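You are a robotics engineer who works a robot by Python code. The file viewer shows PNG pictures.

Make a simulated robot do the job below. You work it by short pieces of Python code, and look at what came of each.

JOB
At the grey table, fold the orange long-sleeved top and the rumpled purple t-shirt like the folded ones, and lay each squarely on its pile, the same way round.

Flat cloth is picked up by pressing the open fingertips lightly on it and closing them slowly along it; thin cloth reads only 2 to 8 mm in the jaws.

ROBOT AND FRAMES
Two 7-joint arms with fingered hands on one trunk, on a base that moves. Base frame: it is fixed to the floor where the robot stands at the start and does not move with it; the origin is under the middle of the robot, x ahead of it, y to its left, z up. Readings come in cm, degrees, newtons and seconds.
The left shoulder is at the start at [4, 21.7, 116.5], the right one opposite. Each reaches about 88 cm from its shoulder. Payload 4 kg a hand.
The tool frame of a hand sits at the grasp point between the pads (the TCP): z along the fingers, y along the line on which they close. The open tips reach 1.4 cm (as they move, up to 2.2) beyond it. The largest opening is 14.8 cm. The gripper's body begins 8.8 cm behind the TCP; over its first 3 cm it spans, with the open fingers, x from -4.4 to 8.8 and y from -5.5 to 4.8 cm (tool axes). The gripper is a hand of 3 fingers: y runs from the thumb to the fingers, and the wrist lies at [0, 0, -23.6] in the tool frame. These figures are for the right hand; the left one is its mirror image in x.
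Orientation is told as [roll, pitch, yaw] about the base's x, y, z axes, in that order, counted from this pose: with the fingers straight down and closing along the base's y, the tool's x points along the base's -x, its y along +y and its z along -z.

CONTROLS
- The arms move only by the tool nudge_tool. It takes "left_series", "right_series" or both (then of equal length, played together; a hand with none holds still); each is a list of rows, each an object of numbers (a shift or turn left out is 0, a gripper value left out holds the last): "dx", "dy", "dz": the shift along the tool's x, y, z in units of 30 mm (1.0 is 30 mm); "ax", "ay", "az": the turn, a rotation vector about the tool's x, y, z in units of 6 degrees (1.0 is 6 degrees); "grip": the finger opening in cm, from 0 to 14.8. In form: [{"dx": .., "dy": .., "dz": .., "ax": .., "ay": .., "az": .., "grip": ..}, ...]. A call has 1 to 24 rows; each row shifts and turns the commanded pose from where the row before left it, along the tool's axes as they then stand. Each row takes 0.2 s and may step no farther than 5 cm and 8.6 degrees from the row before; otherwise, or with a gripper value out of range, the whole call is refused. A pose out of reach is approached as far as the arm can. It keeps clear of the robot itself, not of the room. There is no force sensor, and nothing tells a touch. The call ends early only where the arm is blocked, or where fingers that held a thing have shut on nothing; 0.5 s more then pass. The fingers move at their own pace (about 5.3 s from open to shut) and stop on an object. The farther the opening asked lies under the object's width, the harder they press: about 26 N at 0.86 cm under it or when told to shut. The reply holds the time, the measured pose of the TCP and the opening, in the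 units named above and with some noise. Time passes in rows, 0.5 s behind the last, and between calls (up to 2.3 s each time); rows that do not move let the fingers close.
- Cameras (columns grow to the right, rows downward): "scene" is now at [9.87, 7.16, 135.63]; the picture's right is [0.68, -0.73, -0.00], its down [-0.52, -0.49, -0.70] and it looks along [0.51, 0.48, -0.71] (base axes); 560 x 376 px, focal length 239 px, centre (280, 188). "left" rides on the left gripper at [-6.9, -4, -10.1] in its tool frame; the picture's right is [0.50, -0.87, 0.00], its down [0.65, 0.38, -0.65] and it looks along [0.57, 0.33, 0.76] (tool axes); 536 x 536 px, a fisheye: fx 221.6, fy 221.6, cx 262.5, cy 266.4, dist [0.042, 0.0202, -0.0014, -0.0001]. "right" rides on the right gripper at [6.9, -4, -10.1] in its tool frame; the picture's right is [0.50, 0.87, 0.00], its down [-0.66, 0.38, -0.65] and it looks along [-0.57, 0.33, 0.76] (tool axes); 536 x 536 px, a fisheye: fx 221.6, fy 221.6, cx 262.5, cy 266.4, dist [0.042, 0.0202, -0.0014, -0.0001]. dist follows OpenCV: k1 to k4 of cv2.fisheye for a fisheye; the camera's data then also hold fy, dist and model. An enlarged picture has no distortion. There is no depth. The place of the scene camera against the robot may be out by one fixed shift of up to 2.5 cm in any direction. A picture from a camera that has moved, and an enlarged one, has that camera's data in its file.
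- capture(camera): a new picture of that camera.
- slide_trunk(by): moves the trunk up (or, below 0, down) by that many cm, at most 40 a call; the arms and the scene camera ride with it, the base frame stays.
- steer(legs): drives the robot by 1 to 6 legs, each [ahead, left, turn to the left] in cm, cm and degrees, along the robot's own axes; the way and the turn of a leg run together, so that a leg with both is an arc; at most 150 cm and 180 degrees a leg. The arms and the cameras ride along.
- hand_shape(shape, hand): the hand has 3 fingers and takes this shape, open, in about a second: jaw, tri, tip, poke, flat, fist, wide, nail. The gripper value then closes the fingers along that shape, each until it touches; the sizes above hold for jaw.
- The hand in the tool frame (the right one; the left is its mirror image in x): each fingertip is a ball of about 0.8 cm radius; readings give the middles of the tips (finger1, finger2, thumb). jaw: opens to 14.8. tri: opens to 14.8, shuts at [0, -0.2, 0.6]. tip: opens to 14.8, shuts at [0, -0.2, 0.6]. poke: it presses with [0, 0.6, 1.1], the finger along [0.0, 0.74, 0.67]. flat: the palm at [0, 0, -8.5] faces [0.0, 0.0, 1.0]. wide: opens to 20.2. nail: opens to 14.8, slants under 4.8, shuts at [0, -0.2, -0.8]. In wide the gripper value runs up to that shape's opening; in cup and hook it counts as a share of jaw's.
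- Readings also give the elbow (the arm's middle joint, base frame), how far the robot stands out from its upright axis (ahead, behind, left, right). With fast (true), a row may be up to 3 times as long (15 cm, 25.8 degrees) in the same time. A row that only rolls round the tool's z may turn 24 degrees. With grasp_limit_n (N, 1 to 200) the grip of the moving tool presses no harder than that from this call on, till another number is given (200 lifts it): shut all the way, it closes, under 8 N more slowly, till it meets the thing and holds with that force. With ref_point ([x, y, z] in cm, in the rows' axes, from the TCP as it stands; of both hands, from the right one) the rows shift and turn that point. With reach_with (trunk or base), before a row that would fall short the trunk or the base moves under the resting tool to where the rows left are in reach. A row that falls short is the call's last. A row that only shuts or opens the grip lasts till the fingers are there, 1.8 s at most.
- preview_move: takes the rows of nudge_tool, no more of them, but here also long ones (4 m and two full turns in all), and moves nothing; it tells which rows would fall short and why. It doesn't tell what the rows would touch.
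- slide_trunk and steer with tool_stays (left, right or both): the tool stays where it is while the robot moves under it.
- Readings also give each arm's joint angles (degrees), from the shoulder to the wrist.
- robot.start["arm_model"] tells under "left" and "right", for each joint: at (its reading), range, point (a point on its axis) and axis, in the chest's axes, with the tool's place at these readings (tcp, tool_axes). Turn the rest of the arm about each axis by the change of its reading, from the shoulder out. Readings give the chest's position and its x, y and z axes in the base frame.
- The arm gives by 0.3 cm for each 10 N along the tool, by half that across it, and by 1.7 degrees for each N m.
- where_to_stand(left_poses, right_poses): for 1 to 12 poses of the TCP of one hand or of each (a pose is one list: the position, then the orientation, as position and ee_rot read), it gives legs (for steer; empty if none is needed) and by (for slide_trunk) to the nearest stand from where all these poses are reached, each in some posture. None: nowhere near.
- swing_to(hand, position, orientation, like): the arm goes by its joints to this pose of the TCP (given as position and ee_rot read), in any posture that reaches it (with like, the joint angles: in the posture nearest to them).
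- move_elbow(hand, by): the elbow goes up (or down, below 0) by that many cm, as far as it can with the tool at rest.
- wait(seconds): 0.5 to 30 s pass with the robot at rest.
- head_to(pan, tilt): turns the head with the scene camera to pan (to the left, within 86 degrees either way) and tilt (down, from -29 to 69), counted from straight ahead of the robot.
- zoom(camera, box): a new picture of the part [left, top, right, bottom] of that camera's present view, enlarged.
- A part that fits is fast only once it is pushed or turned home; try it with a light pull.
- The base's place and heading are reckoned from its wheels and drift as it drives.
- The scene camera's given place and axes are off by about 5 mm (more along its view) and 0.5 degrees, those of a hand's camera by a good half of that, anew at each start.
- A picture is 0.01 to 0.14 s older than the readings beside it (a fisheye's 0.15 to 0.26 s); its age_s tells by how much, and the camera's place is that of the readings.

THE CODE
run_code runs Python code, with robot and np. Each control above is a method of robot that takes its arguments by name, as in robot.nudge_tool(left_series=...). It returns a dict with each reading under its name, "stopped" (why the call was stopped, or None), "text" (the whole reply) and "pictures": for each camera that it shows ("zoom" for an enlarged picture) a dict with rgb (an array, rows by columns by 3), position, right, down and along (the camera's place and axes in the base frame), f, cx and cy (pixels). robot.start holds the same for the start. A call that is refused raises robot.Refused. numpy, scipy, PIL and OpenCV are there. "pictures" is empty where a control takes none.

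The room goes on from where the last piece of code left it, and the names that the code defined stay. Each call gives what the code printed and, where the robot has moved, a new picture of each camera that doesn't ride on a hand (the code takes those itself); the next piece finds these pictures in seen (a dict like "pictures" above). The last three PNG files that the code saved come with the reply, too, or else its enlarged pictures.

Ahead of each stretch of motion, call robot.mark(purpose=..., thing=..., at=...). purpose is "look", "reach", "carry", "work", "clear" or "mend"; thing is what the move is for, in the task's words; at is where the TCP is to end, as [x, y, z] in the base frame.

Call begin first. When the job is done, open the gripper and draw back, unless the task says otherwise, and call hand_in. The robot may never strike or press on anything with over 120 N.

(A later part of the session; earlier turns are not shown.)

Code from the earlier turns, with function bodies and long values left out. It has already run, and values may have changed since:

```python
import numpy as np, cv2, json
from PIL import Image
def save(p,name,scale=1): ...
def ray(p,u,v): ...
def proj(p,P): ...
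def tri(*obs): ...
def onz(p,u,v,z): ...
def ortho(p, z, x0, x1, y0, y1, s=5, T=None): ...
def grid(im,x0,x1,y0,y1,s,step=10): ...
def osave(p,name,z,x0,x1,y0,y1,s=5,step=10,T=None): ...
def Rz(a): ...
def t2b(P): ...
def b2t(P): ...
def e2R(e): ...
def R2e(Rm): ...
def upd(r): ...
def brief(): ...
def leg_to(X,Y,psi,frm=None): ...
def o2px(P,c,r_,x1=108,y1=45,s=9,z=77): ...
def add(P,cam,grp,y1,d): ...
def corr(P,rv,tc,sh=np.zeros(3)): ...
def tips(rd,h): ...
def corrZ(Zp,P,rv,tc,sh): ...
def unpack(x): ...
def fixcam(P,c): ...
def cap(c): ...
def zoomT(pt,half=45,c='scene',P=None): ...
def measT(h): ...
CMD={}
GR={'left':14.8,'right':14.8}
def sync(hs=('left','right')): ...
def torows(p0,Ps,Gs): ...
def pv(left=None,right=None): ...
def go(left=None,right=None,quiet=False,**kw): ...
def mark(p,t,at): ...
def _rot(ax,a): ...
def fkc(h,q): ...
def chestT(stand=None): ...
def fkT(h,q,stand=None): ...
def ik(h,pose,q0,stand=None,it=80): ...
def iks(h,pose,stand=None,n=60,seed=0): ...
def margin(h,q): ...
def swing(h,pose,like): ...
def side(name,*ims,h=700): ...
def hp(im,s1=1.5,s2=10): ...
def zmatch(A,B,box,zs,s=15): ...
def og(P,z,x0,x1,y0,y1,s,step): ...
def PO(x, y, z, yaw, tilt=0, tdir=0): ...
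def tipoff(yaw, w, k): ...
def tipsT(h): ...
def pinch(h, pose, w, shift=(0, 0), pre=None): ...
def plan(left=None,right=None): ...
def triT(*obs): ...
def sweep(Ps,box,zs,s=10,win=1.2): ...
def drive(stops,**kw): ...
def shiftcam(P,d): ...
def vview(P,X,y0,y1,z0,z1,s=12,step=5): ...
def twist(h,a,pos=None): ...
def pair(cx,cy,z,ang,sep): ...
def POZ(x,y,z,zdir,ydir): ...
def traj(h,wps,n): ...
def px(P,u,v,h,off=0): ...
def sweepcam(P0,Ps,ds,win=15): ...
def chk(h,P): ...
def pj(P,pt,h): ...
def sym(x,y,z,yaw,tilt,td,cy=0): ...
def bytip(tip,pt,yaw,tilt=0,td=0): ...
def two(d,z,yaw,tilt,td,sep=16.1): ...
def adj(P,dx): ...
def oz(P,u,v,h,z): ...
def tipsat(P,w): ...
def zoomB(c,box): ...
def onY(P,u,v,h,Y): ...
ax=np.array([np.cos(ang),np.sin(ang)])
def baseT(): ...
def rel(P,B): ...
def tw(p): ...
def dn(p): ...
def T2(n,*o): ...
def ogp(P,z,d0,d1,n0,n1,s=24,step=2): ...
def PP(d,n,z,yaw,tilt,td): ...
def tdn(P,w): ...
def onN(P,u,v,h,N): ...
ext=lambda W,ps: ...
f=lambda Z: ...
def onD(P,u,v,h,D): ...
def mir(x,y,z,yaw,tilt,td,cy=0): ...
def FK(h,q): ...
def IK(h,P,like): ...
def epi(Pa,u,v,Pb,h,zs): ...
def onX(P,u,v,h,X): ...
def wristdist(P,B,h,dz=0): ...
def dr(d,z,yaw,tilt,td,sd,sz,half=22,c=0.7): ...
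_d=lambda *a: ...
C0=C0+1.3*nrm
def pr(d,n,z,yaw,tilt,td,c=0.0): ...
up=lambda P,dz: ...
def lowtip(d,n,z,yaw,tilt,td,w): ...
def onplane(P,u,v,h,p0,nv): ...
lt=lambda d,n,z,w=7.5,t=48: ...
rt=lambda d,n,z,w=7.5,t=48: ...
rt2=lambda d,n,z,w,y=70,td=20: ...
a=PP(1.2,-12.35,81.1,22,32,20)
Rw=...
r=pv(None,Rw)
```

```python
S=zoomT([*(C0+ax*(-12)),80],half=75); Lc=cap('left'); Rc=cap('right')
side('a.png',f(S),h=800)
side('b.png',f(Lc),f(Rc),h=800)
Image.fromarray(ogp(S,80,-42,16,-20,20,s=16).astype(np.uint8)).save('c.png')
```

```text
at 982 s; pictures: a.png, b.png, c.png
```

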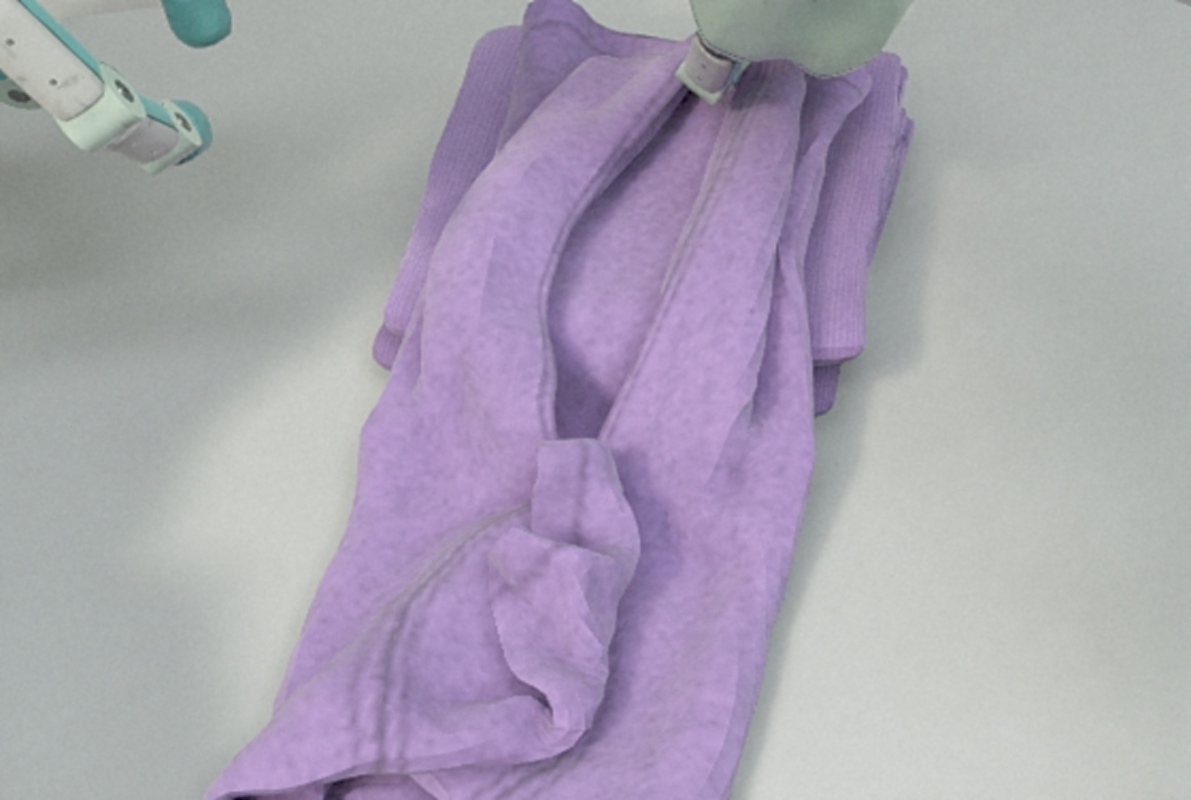

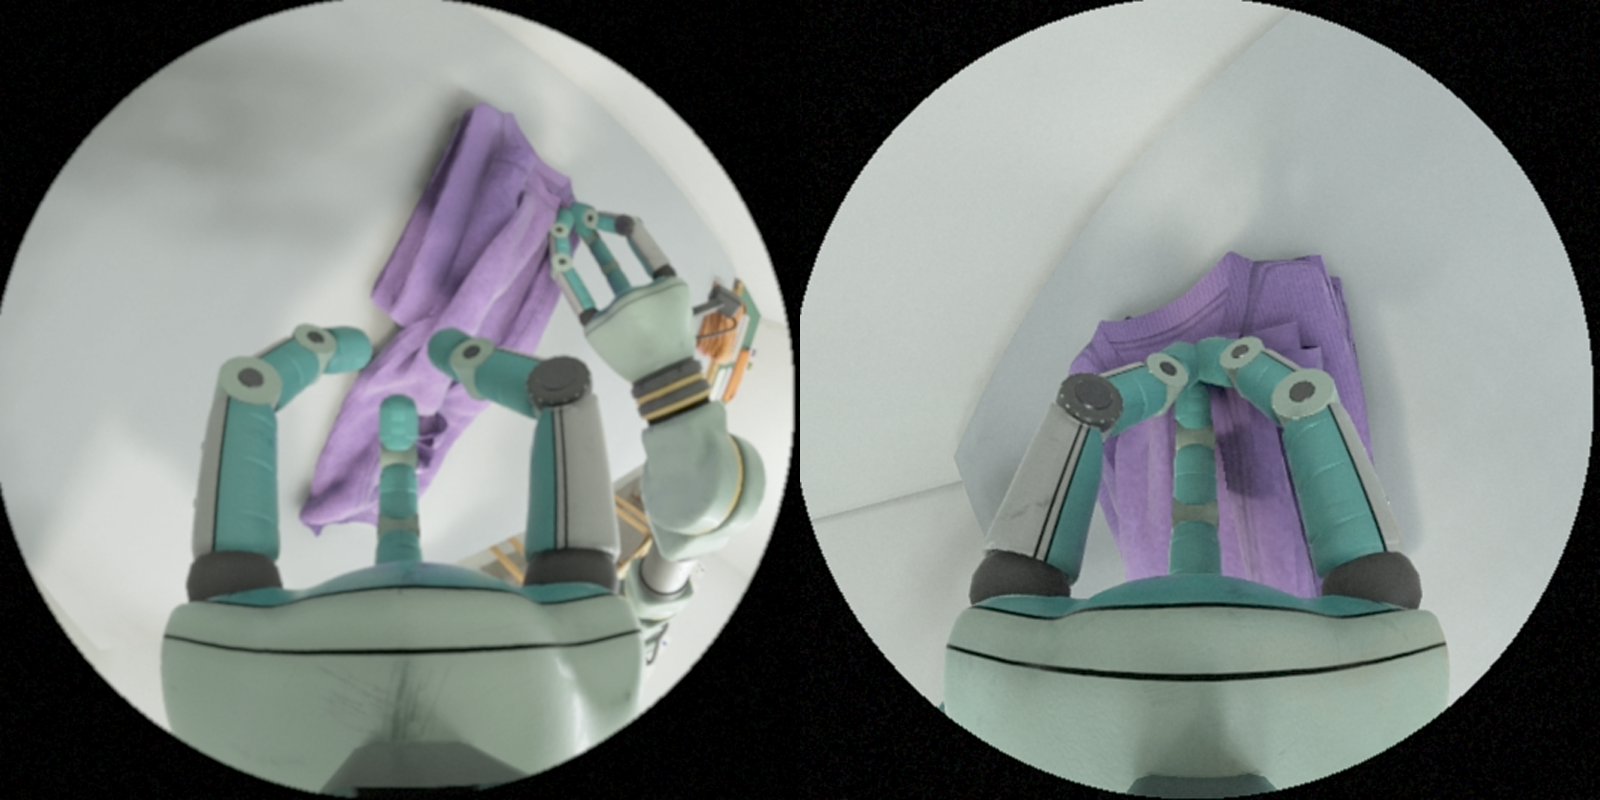

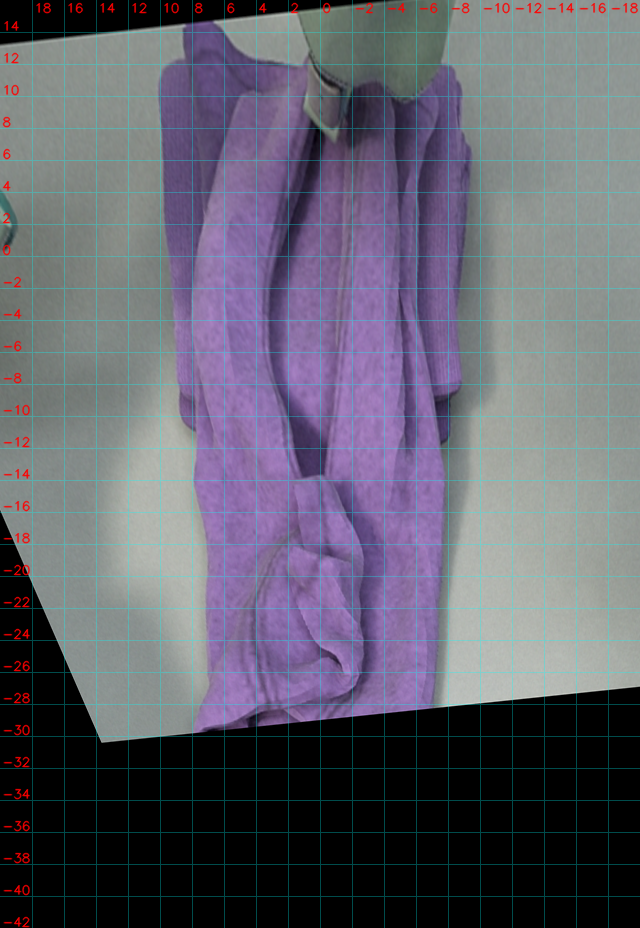

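```python
S=zoomT([*(C0+ax*(0)),82],half=50)
Z1=zoomB('right',[170,150,400,380]); Z2=zoomB('left',[230,50,420,240])
side('a.png',f(S),h=800)
side('b.png',f(Z1),f(Z2),h=800)
S0=cap('scene'); side('c.png',f(S0),h=800)
```

```text
at 982 s; pictures: a.png, b.png, c.png
```

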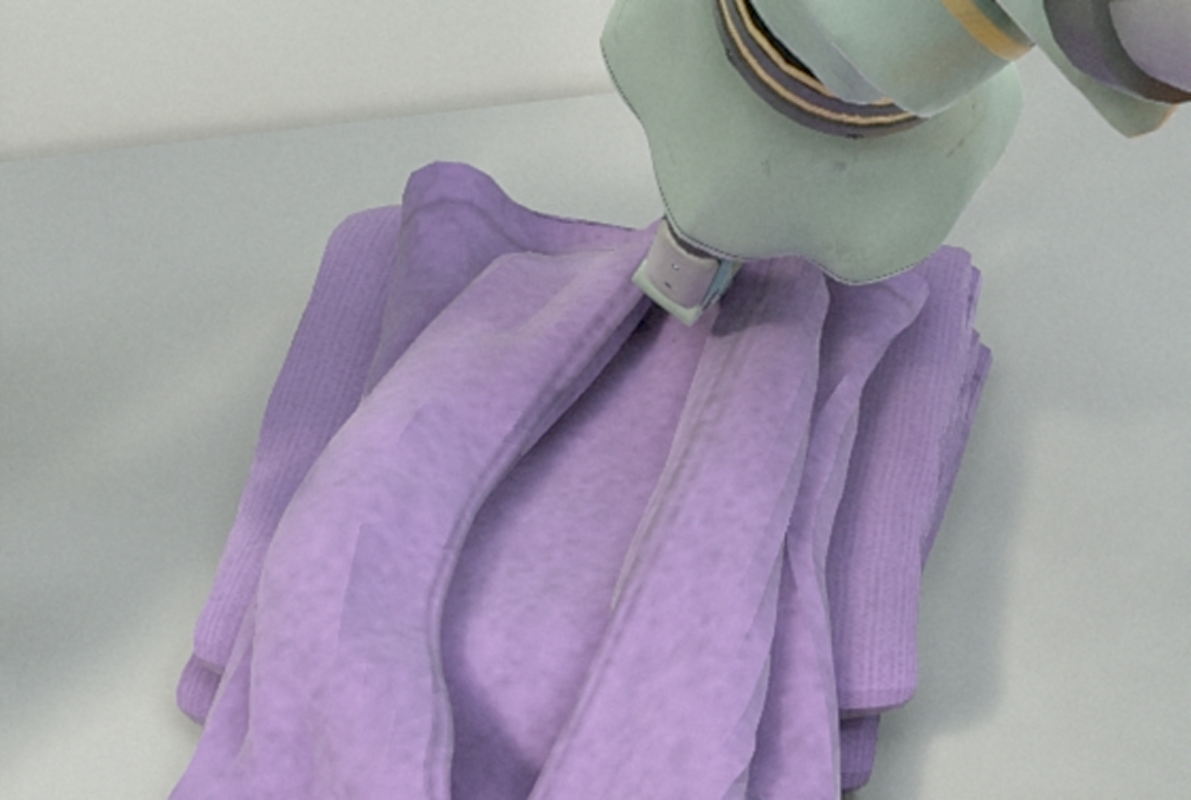

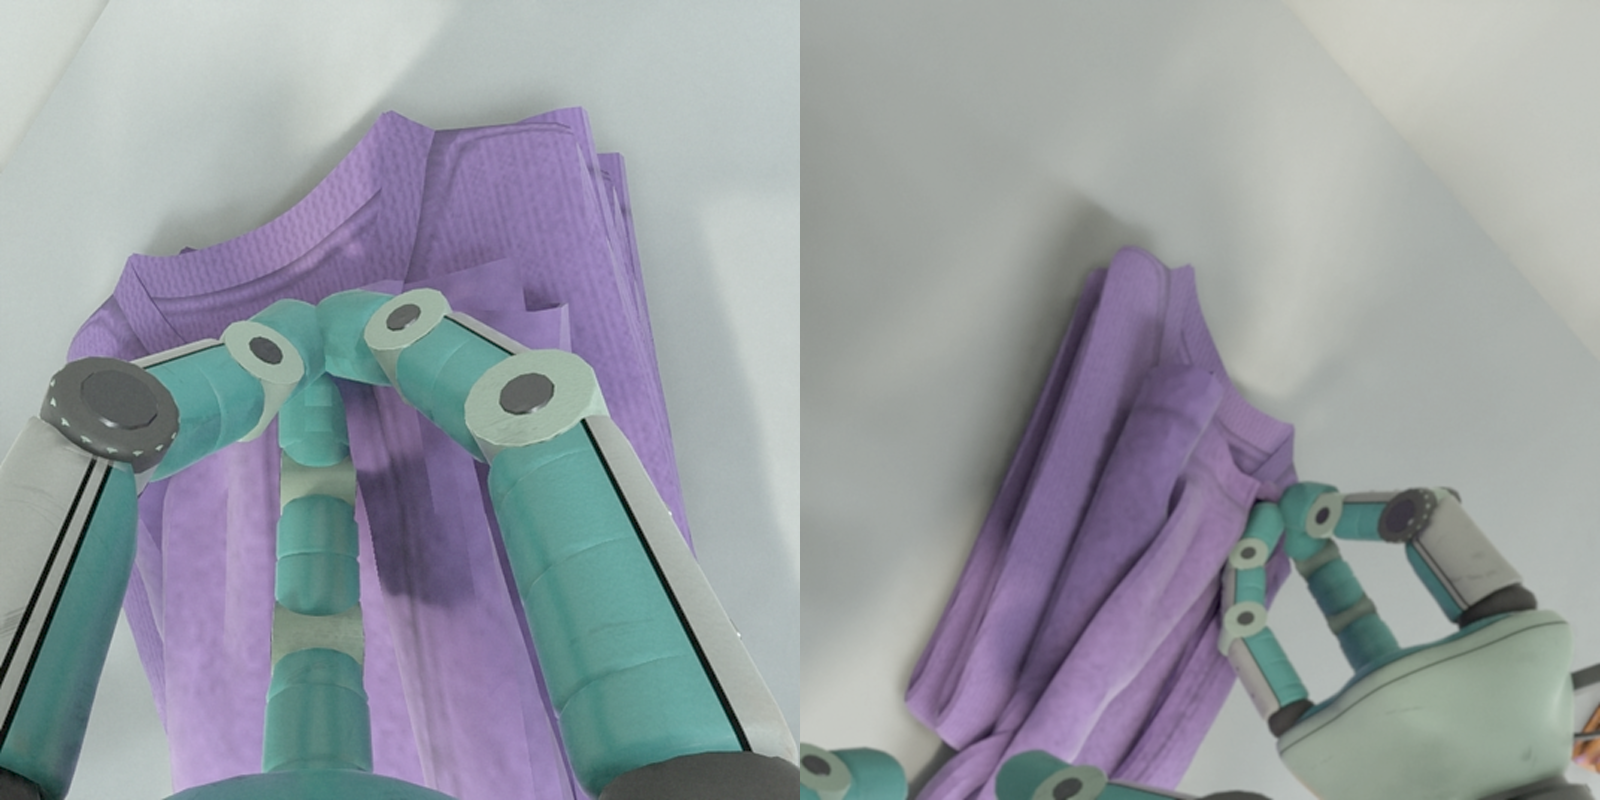

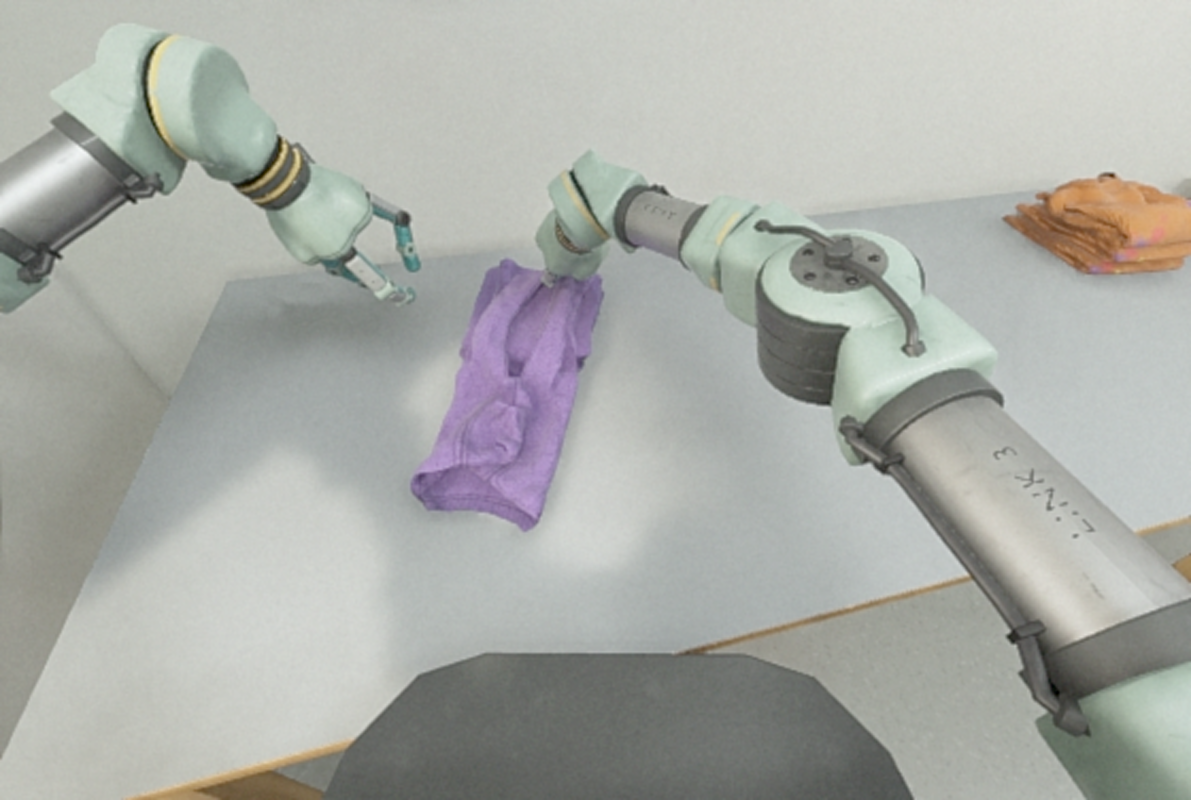

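```python
S=zoomT([*(C0+ax*(-28)),79],half=45)
Z2=zoomB('left',[180,250,320,380])
side('a.png',f(S),h=800)
side('b.png',f(Z2),h=800)
Image.fromarray(ogp(S,79,-40,-14,-14,14,s=30).astype(np.uint8)).save('c.png')
```

```text
at 982 s; pictures: a.png, b.png, c.png
```

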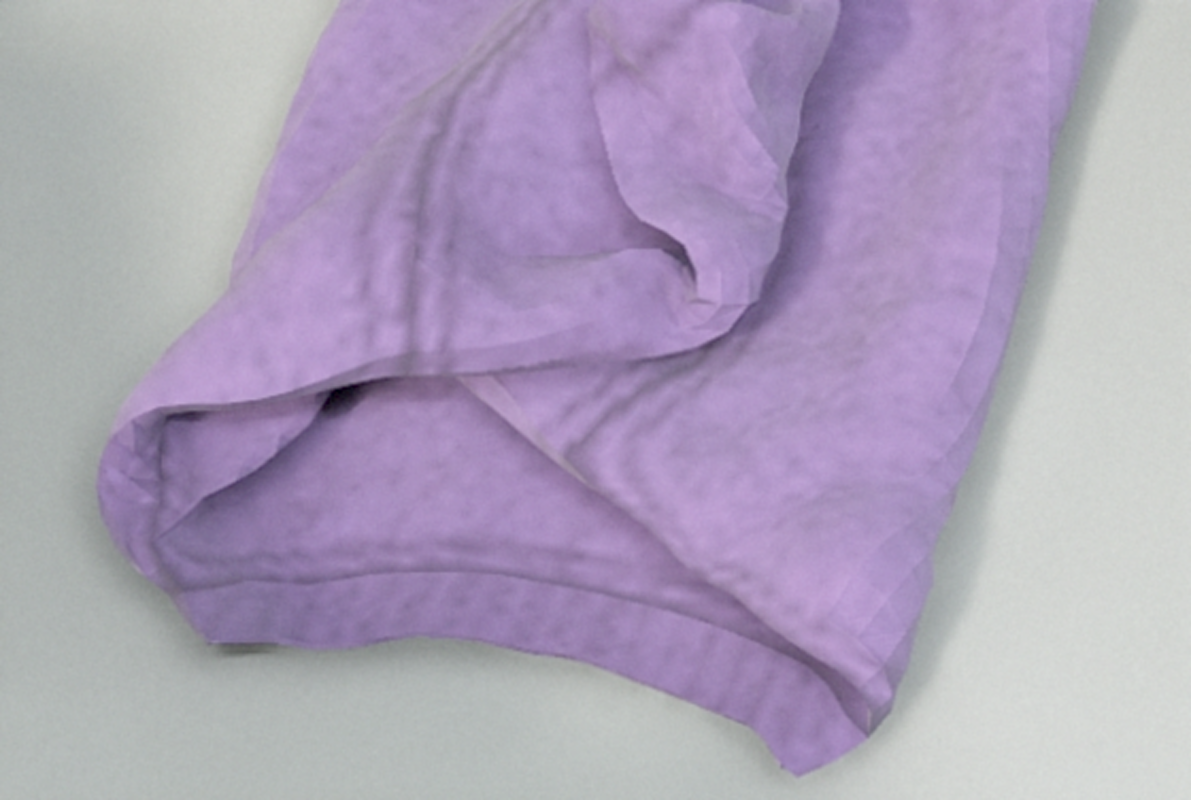

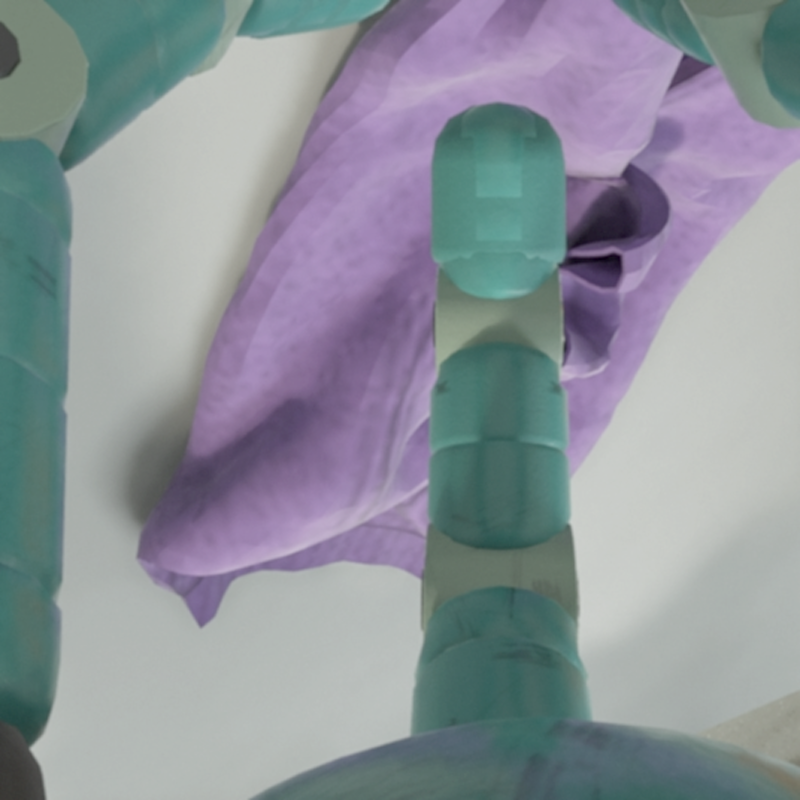

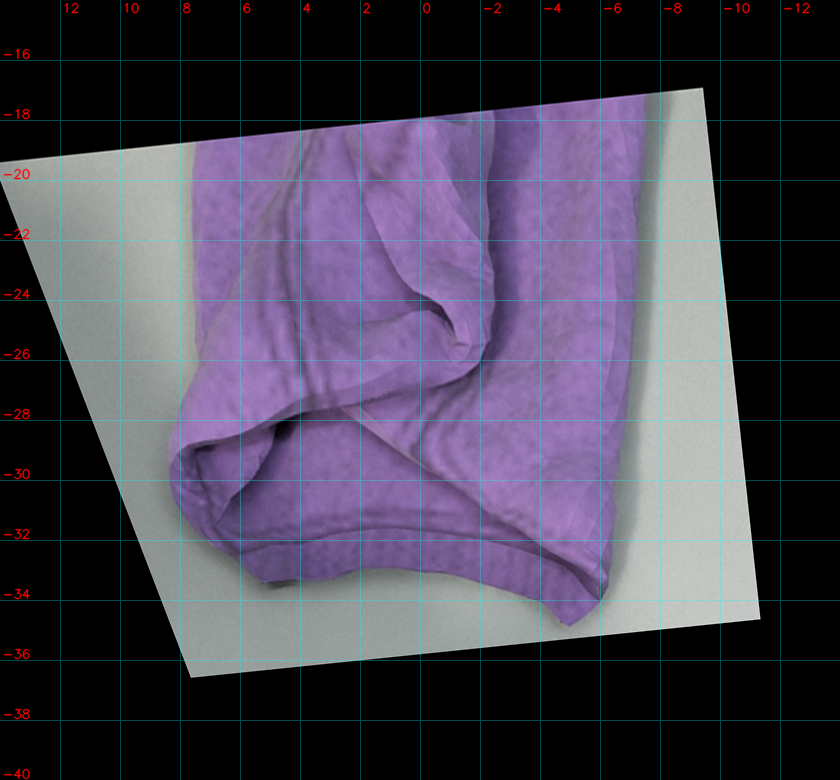

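```python
T2('Lcollar',px(S,208,640,800),px(Z2,204,626,800))
T2('Lsh a',px(S,100,480,800),px(Z2,138,556,800))
T2('Lsh b',px(S,150,575,800),px(Z2,160,590,800))
T2('Lsh top',px(S,165,408,800),px(Z2,190,573,800))
T2('sleeve seam',px(S,440,372,800),px(Z2,370,520,800))
for nme,(u,v) in dict(Rtip=(797,775),Rcorner=(880,720),Redge=(930,580),Redge2=(1000,370),Ledge=(232,280),Ltip=(208,640)).items():
    print(nme,[dn(oz(S,u,v,800,z)) for z in (78.5,79.5,80.5)])
import re
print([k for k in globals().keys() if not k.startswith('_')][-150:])
```

```text
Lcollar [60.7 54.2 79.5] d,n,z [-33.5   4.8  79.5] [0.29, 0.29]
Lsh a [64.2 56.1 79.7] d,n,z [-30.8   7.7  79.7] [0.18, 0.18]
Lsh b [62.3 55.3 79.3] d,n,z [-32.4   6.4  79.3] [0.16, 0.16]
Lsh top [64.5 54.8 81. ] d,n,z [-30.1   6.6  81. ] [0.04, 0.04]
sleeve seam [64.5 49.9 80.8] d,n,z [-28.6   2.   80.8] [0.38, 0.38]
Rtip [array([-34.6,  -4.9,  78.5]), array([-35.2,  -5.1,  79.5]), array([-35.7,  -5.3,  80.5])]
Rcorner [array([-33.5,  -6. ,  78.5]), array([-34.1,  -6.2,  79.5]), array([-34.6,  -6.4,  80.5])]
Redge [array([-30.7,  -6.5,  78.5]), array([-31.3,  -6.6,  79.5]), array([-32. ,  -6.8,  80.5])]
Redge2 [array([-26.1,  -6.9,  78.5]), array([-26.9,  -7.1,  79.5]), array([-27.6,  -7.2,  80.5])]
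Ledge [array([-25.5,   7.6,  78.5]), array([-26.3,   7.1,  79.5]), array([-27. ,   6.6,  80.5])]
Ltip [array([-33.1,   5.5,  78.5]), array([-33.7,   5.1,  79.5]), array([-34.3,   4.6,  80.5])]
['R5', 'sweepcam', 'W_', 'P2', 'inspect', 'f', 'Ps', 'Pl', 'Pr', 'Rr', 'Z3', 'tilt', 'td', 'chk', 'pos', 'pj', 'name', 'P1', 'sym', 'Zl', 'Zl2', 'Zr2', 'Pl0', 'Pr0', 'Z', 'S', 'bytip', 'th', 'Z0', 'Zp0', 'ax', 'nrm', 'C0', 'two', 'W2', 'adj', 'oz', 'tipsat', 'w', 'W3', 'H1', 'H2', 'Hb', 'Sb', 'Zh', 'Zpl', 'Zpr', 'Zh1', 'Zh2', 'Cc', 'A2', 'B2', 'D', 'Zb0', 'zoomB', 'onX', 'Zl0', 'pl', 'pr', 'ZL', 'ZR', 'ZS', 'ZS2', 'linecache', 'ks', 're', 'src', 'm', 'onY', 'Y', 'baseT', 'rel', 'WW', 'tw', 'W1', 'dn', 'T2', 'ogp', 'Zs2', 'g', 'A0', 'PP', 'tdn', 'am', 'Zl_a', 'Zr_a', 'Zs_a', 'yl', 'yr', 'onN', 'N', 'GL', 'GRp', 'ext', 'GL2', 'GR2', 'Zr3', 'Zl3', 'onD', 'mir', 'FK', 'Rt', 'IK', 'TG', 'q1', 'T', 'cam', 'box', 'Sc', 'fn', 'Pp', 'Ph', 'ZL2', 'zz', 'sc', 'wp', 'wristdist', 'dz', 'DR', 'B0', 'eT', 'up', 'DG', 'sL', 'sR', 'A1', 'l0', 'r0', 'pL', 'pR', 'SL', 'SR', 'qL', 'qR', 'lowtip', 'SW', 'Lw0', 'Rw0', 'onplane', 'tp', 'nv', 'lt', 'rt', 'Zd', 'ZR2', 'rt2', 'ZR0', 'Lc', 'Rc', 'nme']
at 982 s; pictures: none, as the robot has not moved
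```

```python
import linecache
ks=[k for k in linecache.cache.keys() if not k.endswith('.py')]
print(len(ks),ks[:3],ks[-3:])
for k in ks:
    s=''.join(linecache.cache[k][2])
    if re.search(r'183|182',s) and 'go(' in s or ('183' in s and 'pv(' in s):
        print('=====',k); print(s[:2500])
```

```text
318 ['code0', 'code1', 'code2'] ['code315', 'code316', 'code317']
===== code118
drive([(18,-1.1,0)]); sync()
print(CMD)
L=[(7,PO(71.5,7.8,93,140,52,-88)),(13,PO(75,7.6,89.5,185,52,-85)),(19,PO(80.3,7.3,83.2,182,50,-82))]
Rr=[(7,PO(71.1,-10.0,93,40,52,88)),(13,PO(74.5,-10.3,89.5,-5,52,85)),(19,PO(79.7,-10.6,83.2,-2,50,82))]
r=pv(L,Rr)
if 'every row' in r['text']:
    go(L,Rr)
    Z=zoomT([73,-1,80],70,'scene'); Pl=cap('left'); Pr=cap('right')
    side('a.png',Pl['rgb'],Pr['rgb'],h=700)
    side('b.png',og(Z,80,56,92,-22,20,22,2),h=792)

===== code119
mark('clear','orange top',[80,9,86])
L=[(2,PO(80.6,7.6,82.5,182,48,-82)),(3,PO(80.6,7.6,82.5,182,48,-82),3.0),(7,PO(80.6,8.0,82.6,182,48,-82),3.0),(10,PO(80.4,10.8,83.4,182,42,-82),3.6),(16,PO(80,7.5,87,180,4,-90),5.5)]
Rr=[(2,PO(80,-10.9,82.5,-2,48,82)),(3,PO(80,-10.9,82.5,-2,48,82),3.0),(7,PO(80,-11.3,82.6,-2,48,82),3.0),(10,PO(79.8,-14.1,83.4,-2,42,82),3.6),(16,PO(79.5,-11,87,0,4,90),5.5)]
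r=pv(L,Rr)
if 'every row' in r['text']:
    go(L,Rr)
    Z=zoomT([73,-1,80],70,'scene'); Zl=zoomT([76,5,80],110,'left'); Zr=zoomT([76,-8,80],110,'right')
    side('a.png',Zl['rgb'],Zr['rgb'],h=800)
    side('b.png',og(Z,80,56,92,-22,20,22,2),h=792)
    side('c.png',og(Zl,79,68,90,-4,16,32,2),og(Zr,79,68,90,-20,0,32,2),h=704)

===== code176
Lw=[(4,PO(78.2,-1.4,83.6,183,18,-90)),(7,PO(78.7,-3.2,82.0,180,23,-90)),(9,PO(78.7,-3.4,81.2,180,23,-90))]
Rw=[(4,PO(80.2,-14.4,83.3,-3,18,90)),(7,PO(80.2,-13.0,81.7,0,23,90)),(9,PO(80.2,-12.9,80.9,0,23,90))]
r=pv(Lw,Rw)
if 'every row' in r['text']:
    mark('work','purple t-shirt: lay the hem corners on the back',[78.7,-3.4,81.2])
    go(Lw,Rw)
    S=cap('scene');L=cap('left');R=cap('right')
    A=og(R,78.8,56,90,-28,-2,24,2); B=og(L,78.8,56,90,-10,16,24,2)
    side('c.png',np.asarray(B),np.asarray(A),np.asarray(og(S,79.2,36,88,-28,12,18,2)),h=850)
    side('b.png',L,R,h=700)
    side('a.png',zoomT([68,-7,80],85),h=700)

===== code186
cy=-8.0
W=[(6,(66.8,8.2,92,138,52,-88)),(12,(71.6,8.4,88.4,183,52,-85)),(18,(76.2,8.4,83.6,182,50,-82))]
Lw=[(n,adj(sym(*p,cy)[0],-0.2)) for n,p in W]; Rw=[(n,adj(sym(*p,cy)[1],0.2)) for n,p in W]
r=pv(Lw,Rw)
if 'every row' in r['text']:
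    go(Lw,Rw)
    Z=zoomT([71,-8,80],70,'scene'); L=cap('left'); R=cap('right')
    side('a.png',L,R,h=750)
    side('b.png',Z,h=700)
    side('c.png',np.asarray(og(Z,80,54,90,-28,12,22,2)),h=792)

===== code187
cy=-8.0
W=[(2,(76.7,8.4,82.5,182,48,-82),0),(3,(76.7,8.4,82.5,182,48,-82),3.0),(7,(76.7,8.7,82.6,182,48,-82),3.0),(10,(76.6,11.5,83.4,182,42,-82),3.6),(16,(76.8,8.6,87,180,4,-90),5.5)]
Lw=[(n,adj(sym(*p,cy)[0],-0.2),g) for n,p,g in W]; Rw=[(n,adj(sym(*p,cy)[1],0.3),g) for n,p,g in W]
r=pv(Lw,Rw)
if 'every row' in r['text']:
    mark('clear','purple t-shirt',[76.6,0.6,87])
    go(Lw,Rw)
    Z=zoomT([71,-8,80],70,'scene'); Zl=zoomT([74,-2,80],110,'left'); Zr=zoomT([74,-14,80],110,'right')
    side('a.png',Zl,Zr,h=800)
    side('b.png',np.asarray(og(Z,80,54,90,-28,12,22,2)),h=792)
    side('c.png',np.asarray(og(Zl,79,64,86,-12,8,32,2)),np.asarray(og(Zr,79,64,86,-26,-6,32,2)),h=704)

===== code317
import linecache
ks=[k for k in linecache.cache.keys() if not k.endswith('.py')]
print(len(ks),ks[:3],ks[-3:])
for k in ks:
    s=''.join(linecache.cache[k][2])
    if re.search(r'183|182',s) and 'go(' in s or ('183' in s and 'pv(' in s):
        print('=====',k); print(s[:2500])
at 982 s; pictures: none, as the robot has not moved
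```

```python
GL=PP(-28.9,7.9,79.85,9,6,-90); GRr=PP(-30.7,-7.0,79.8,171,6,90)
print([dn(t) for t in tipsat(GL,4.3)],[dn(t) for t in tipsat(GRr,4.3)])
def arc(tdL=-38,tdR=48,tl=54,yl=174,yr=2):
    L=[PP(-27,7.1,82.4,15,14,-88),PP(-19.5,7.0,90,50,38,-80),PP(-11,6.9,97,92,52,-68),PP(-3.5,6.8,96,130,54,-55),PP(2.5,6.8,92,160,tl,-44),PP(6.5,6.8,86.6,yl,tl,tdL)]
    R=[PP(-28.7,-6.6,82.4,165,14,88),PP(-20.7,-6.7,90.3,130,38,82),PP(-11.7,-6.8,97.5,88,52,72),PP(-3.6,-6.8,96.4,48,54,62),PP(2.8,-6.8,92.2,16,tl,53),PP(7.0,-6.8,86.6,yr,tl,tdR)]
    return L,R
AL,AR=arc()
Lw=[(2,PP(-13,13,93,58,28,-35)),(4,PP(-28,9,87,15,8,-80)),(6,GL)]+[(8+3*i,p) for i,p in enumerate(AL)]
Rw=[(2,PP(3,-5,92,126,45,22)),(4,PP(-29,-8.5,87,165,8,80)),(6,GRr)]+[(8+3*i,p) for i,p in enumerate(AR)]
r=pv(Lw,Rw)
```

```text
[array([-31.6,   8.9,  79.1]), array([-26.6,   9.7,  79.1]), array([-28.4,   5. ,  79.6])] [array([-28.5,  -8.8,  79. ]), array([-33.4,  -8. ,  79.1]), array([-30.2,  -4.1,  79.5])]
left max step 2.3 max turn 6.7
right max step 4.6 max turn 7.9
every row is in reach
left fingertips at the last pose, as now bent (base frame): [[71.3, 79.1, 85.3], [73.9, 79.8, 87.8], [73.3, 82.4, 85.2]]
right fingertips at the last pose, as now bent (base frame): [[74.0, 67.9, 86.0], [75.2, 67.9, 86.9], [74.8, 67.2, 85.9]]
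at 982 s; pictures: scene
```

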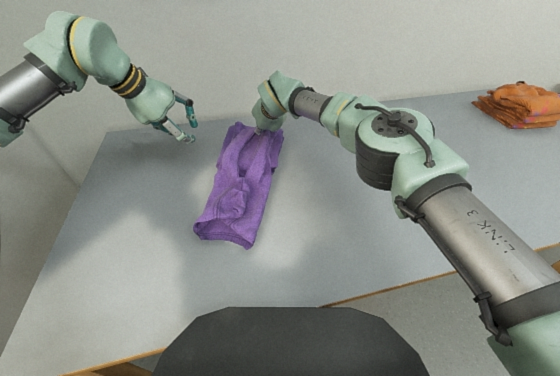

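```python
a=PP(5.6,-3.6,85.1,124,45,22)
Rw=[(3,a,0),(4,a,2.2),(8,PP(5.6,-3.2,85.5,124,45,22),2.2),(11,PP(5.2,-2.5,87.0,124,45,22),2.4),(15,PP(2.5,-4,92,124,45,22),3.0),(24,PP(-15,-8,93,145,28,45),4.3),(33,PP(-29.5,-8.8,86.5,168,8,85),4.3)]
Lw=[(15,PP(-12,13,93,60,30,-35),2.8),(24,PP(-20,11.5,91,38,19,-55),4.3),(33,PP(-28,9.6,86.5,12,8,-85),4.3)]
r=pv(Lw,Rw)
if 'every row' in r['text']:
    mark('clear','purple t-shirt right hem corner',Rw[4][1]); go(None,Rw[:5],quiet=True)
    mark('reach','purple t-shirt: shoulders',GRr)
    go([(n-15,p,g) for n,p,g in Lw[1:]],[(n-15,p,g) for n,p,g in Rw[5:]])
    Zs=zoomT(PP(-12,0,80,0,0,0)[:3],half=95); ZL=zoomT(PP(-29.5,5,79.5,0,0,0)[:3],half=90,c='left'); ZR=zoomT(PP(-31,-4.5,79.5,0,0,0)[:3],half=90,c='right')
    side('a.png',f(Zs),h=900); side('b.png',f(ZL),f(ZR),h=800)
    Image.fromarray(np.hstack([ogp(ZL,79.5,-38,-18,-4,14,32),ogp(ZR,79.2,-38,-18,-13,5,32)]).astype(np.uint8)).save('c.png')
```

```text
left max step 1.4 max turn 4.2
right max step 2.4 max turn 4.6
every row is in reach
left fingertips at the last pose, as now bent (base frame): [[39.3, 81.3, 85.6], [35.8, 80.2, 85.6], [38.5, 77.6, 86.1]]
right fingertips at the last pose, as now bent (base frame): [[38.7, 61.1, 85.5], [37.2, 61.0, 85.4], [38.2, 61.9, 85.6]]
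left T [67.45 56.89 86.43] [-8.1  1.2 -6.1] w 4.12 q [95.6, 49.4, -85.8, 107.9, -115.0, 109.4, -59.1] elb [ 56.  85. 106.]
right T [60.23 40.1  86.26] [ -7.8  -0.6 149.2] w 4.32 q [112.5, 10.9, -107.0, 103.3, -94.2, 77.8, -7.3] elb [ 48.  12. 117.]
t 991.4 base T [16.6 45.6] -12.8 chest z 103.55 stopped None
left err [-0.01 -0.08 -0.07 -0.16  0.23  0.47] tips [[-2.58, 1.57, 0.59], [2.46, 1.4, 0.59], [-0.01, -3.0, 0.61]]
right err [ 0.04  0.1  -0.24  0.14  0.37 -0.37] tips [[2.5, 1.47, 0.59], [-2.55, 1.54, 0.58], [0.02, -2.94, 0.55]]
at 991 s; pictures: scene, a.png, b.png, c.png
```

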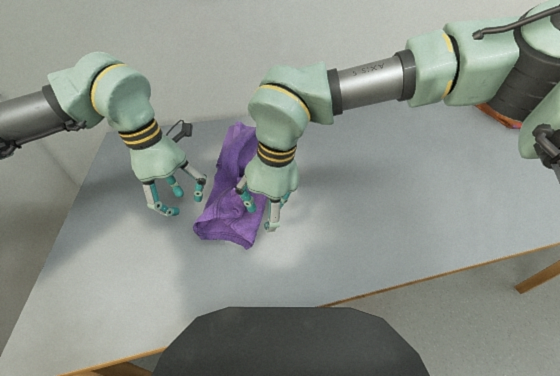

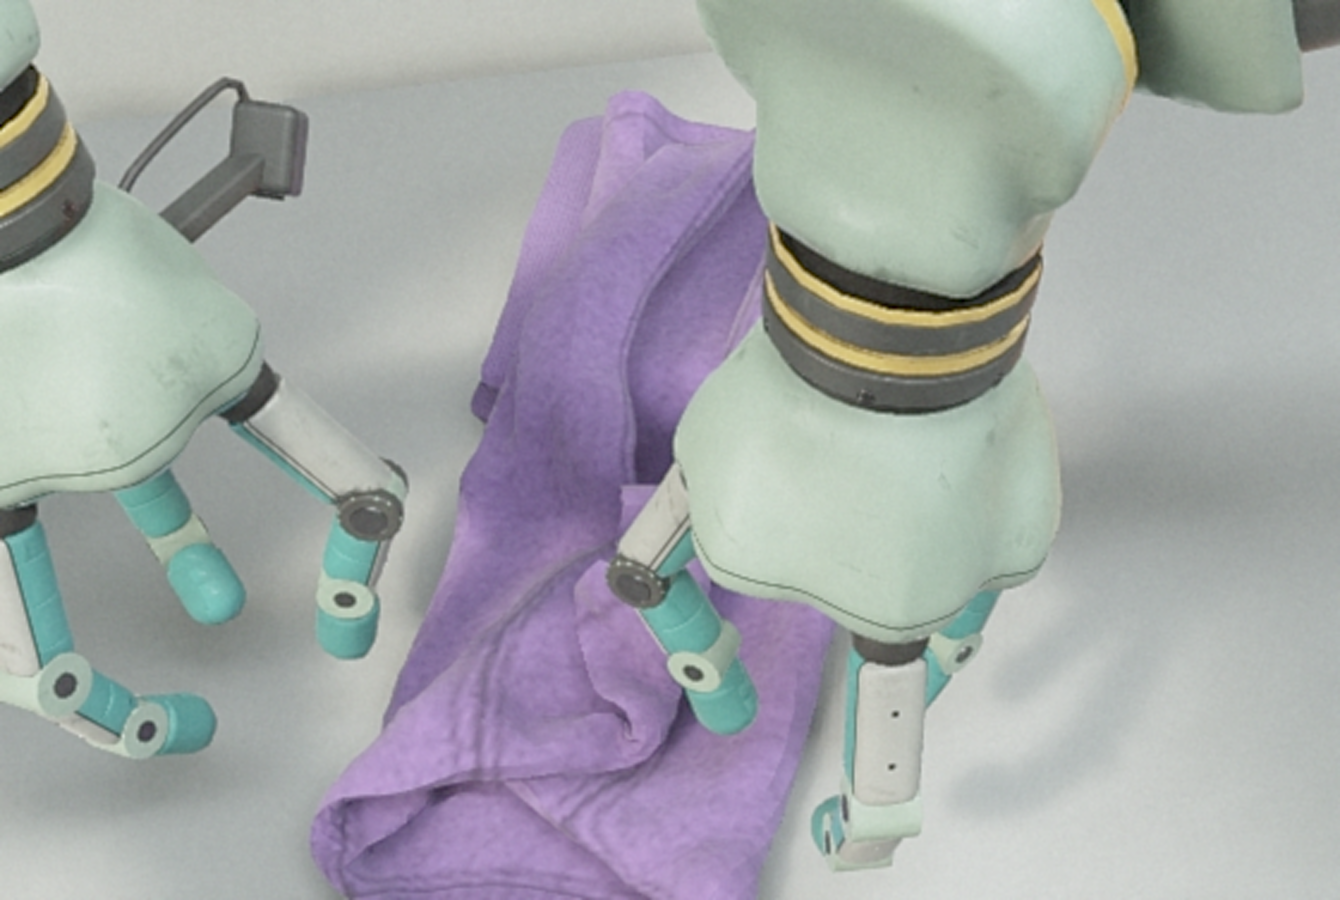

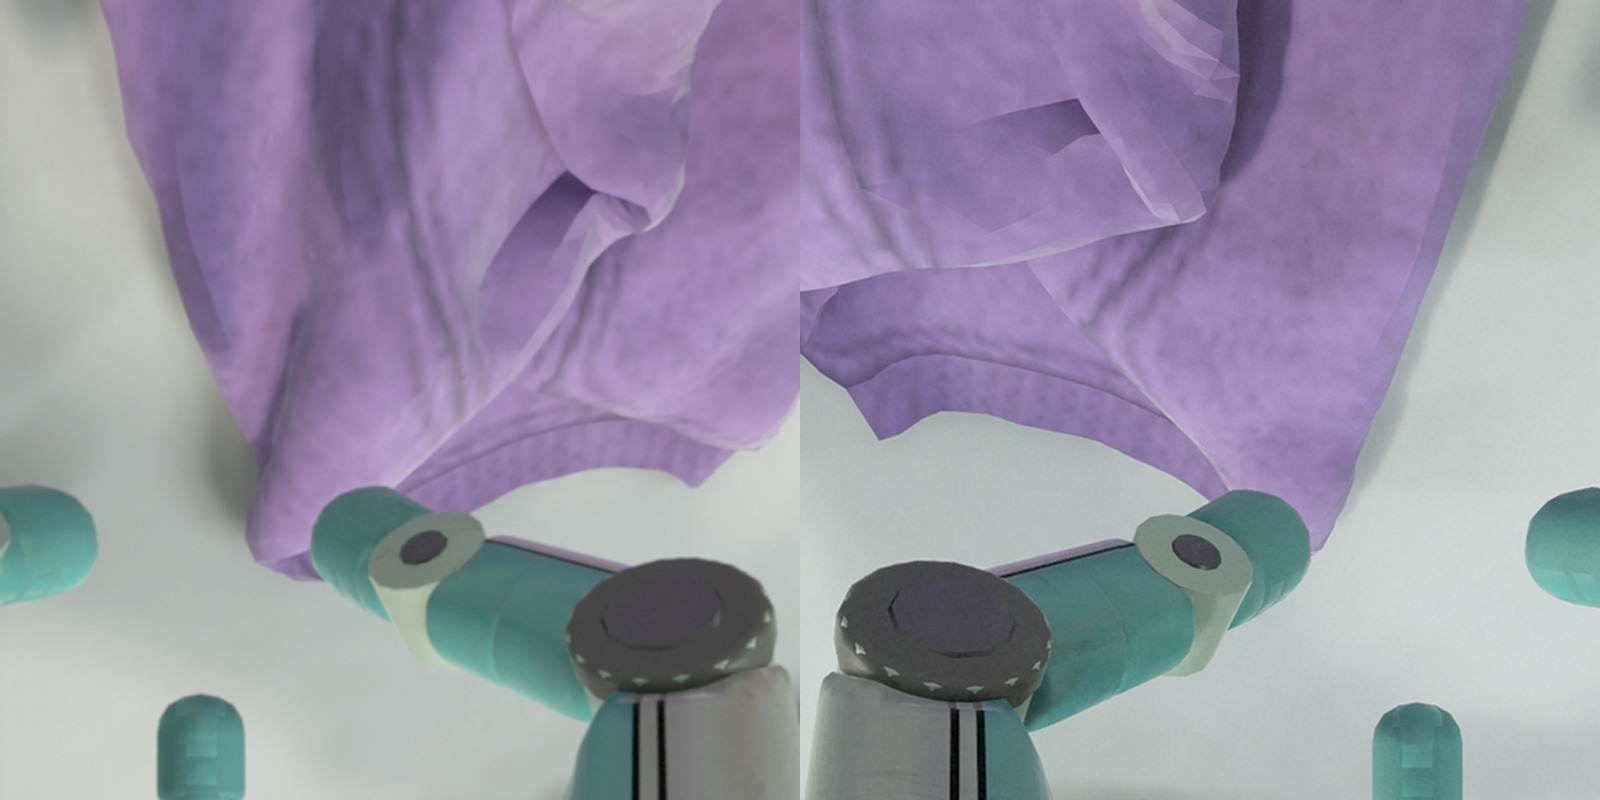

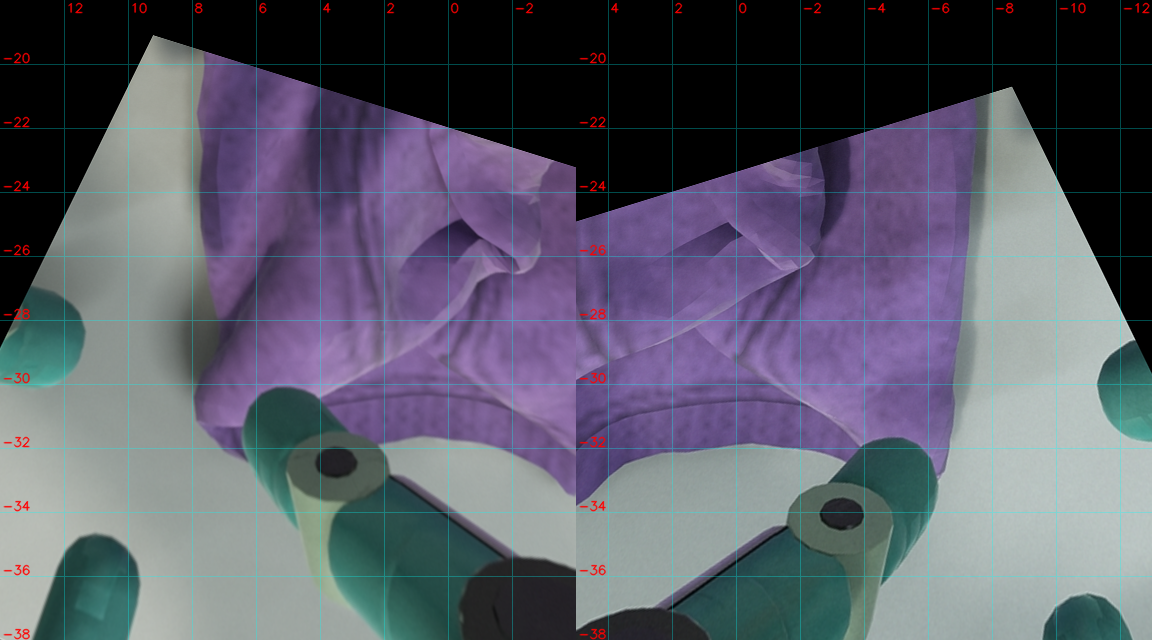

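```python
GL=PP(-28.9,7.8,79.78,9,5,-90); GRr=PP(-31.0,-7.1,79.78,171,5,90)
Lw=[(5,PP(-28.8,8.0,83.0,10,6,-90),4.3),(10,GL,4.3)]
Rw=[(5,PP(-30.9,-7.3,83.0,170,6,90),4.3),(10,GRr,4.3)]
r=pv(Lw,Rw)
if 'every row' in r['text']:
    go(Lw,Rw)
    ZL=zoomT(PP(-29,6.5,79.3,0,0,0)[:3],half=85,c='left'); ZR=zoomT(PP(-31,-6,79.2,0,0,0)[:3],half=85,c='right')
    Zs=zoomT(PP(-28,0,80,0,0,0)[:3],half=65)
    side('a.png',f(Zs),h=800); side('b.png',f(ZL),f(ZR),h=800); side('c.png',f(cap('left')),f(cap('right')),h=800)
    print([dn(t) for t in tipsT('left')],[dn(t) for t in tipsT('right')])
```

```text
left max step 1.0 max turn 0.8
right max step 1.1 max turn 0.8
every row is in reach
left fingertips at the last pose, as now bent (base frame): [[39.2, 79.9, 78.9], [34.4, 78.5, 79.0], [37.9, 74.9, 79.3]]
right fingertips at the last pose, as now bent (base frame): [[39.0, 61.4, 78.8], [34.0, 61.7, 78.8], [36.7, 65.9, 79.2]]
left T [66.09 55.44 79.82] [-4.9  0.9 -9.4] w 4.14 q [89.2, 46.7, -89.0, 111.4, -120.7, 104.4, -54.6] elb [ 57.  84. 103.]
right T [59.41 42.11 79.65] [ -5.   -0.5 152. ] w 4.33 q [106.6, 5.4, -110.9, 102.3, -99.1, 74.5, -4.0] elb [ 50.  15. 113.]
t 993.7 base T [16.6 45.6] -12.8 chest z 103.56 stopped None
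left err [ 0.06 -0.11  0.04  0.04  0.12  0.13] tips [[-2.51, 1.54, 0.62], [2.46, 1.4, 0.59], [-0.01, -3.0, 0.61]]
right err [ 0.1   0.03 -0.13 -0.06  0.28 -0.53] tips [[2.5, 1.47, 0.59], [-2.55, 1.54, 0.58], [0.02, -2.94, 0.55]]
[array([-26.6,   9.6,  79. ]), array([-31.4,   8.7,  79.2]), array([-28.3,   4.7,  79.5])] [array([-28.6,  -8.8,  78.9]), array([-33.6,  -8.1,  79. ]), array([-30.4,  -4.1,  79.4])]
at 994 s; pictures: scene, a.png, b.png, c.png
```

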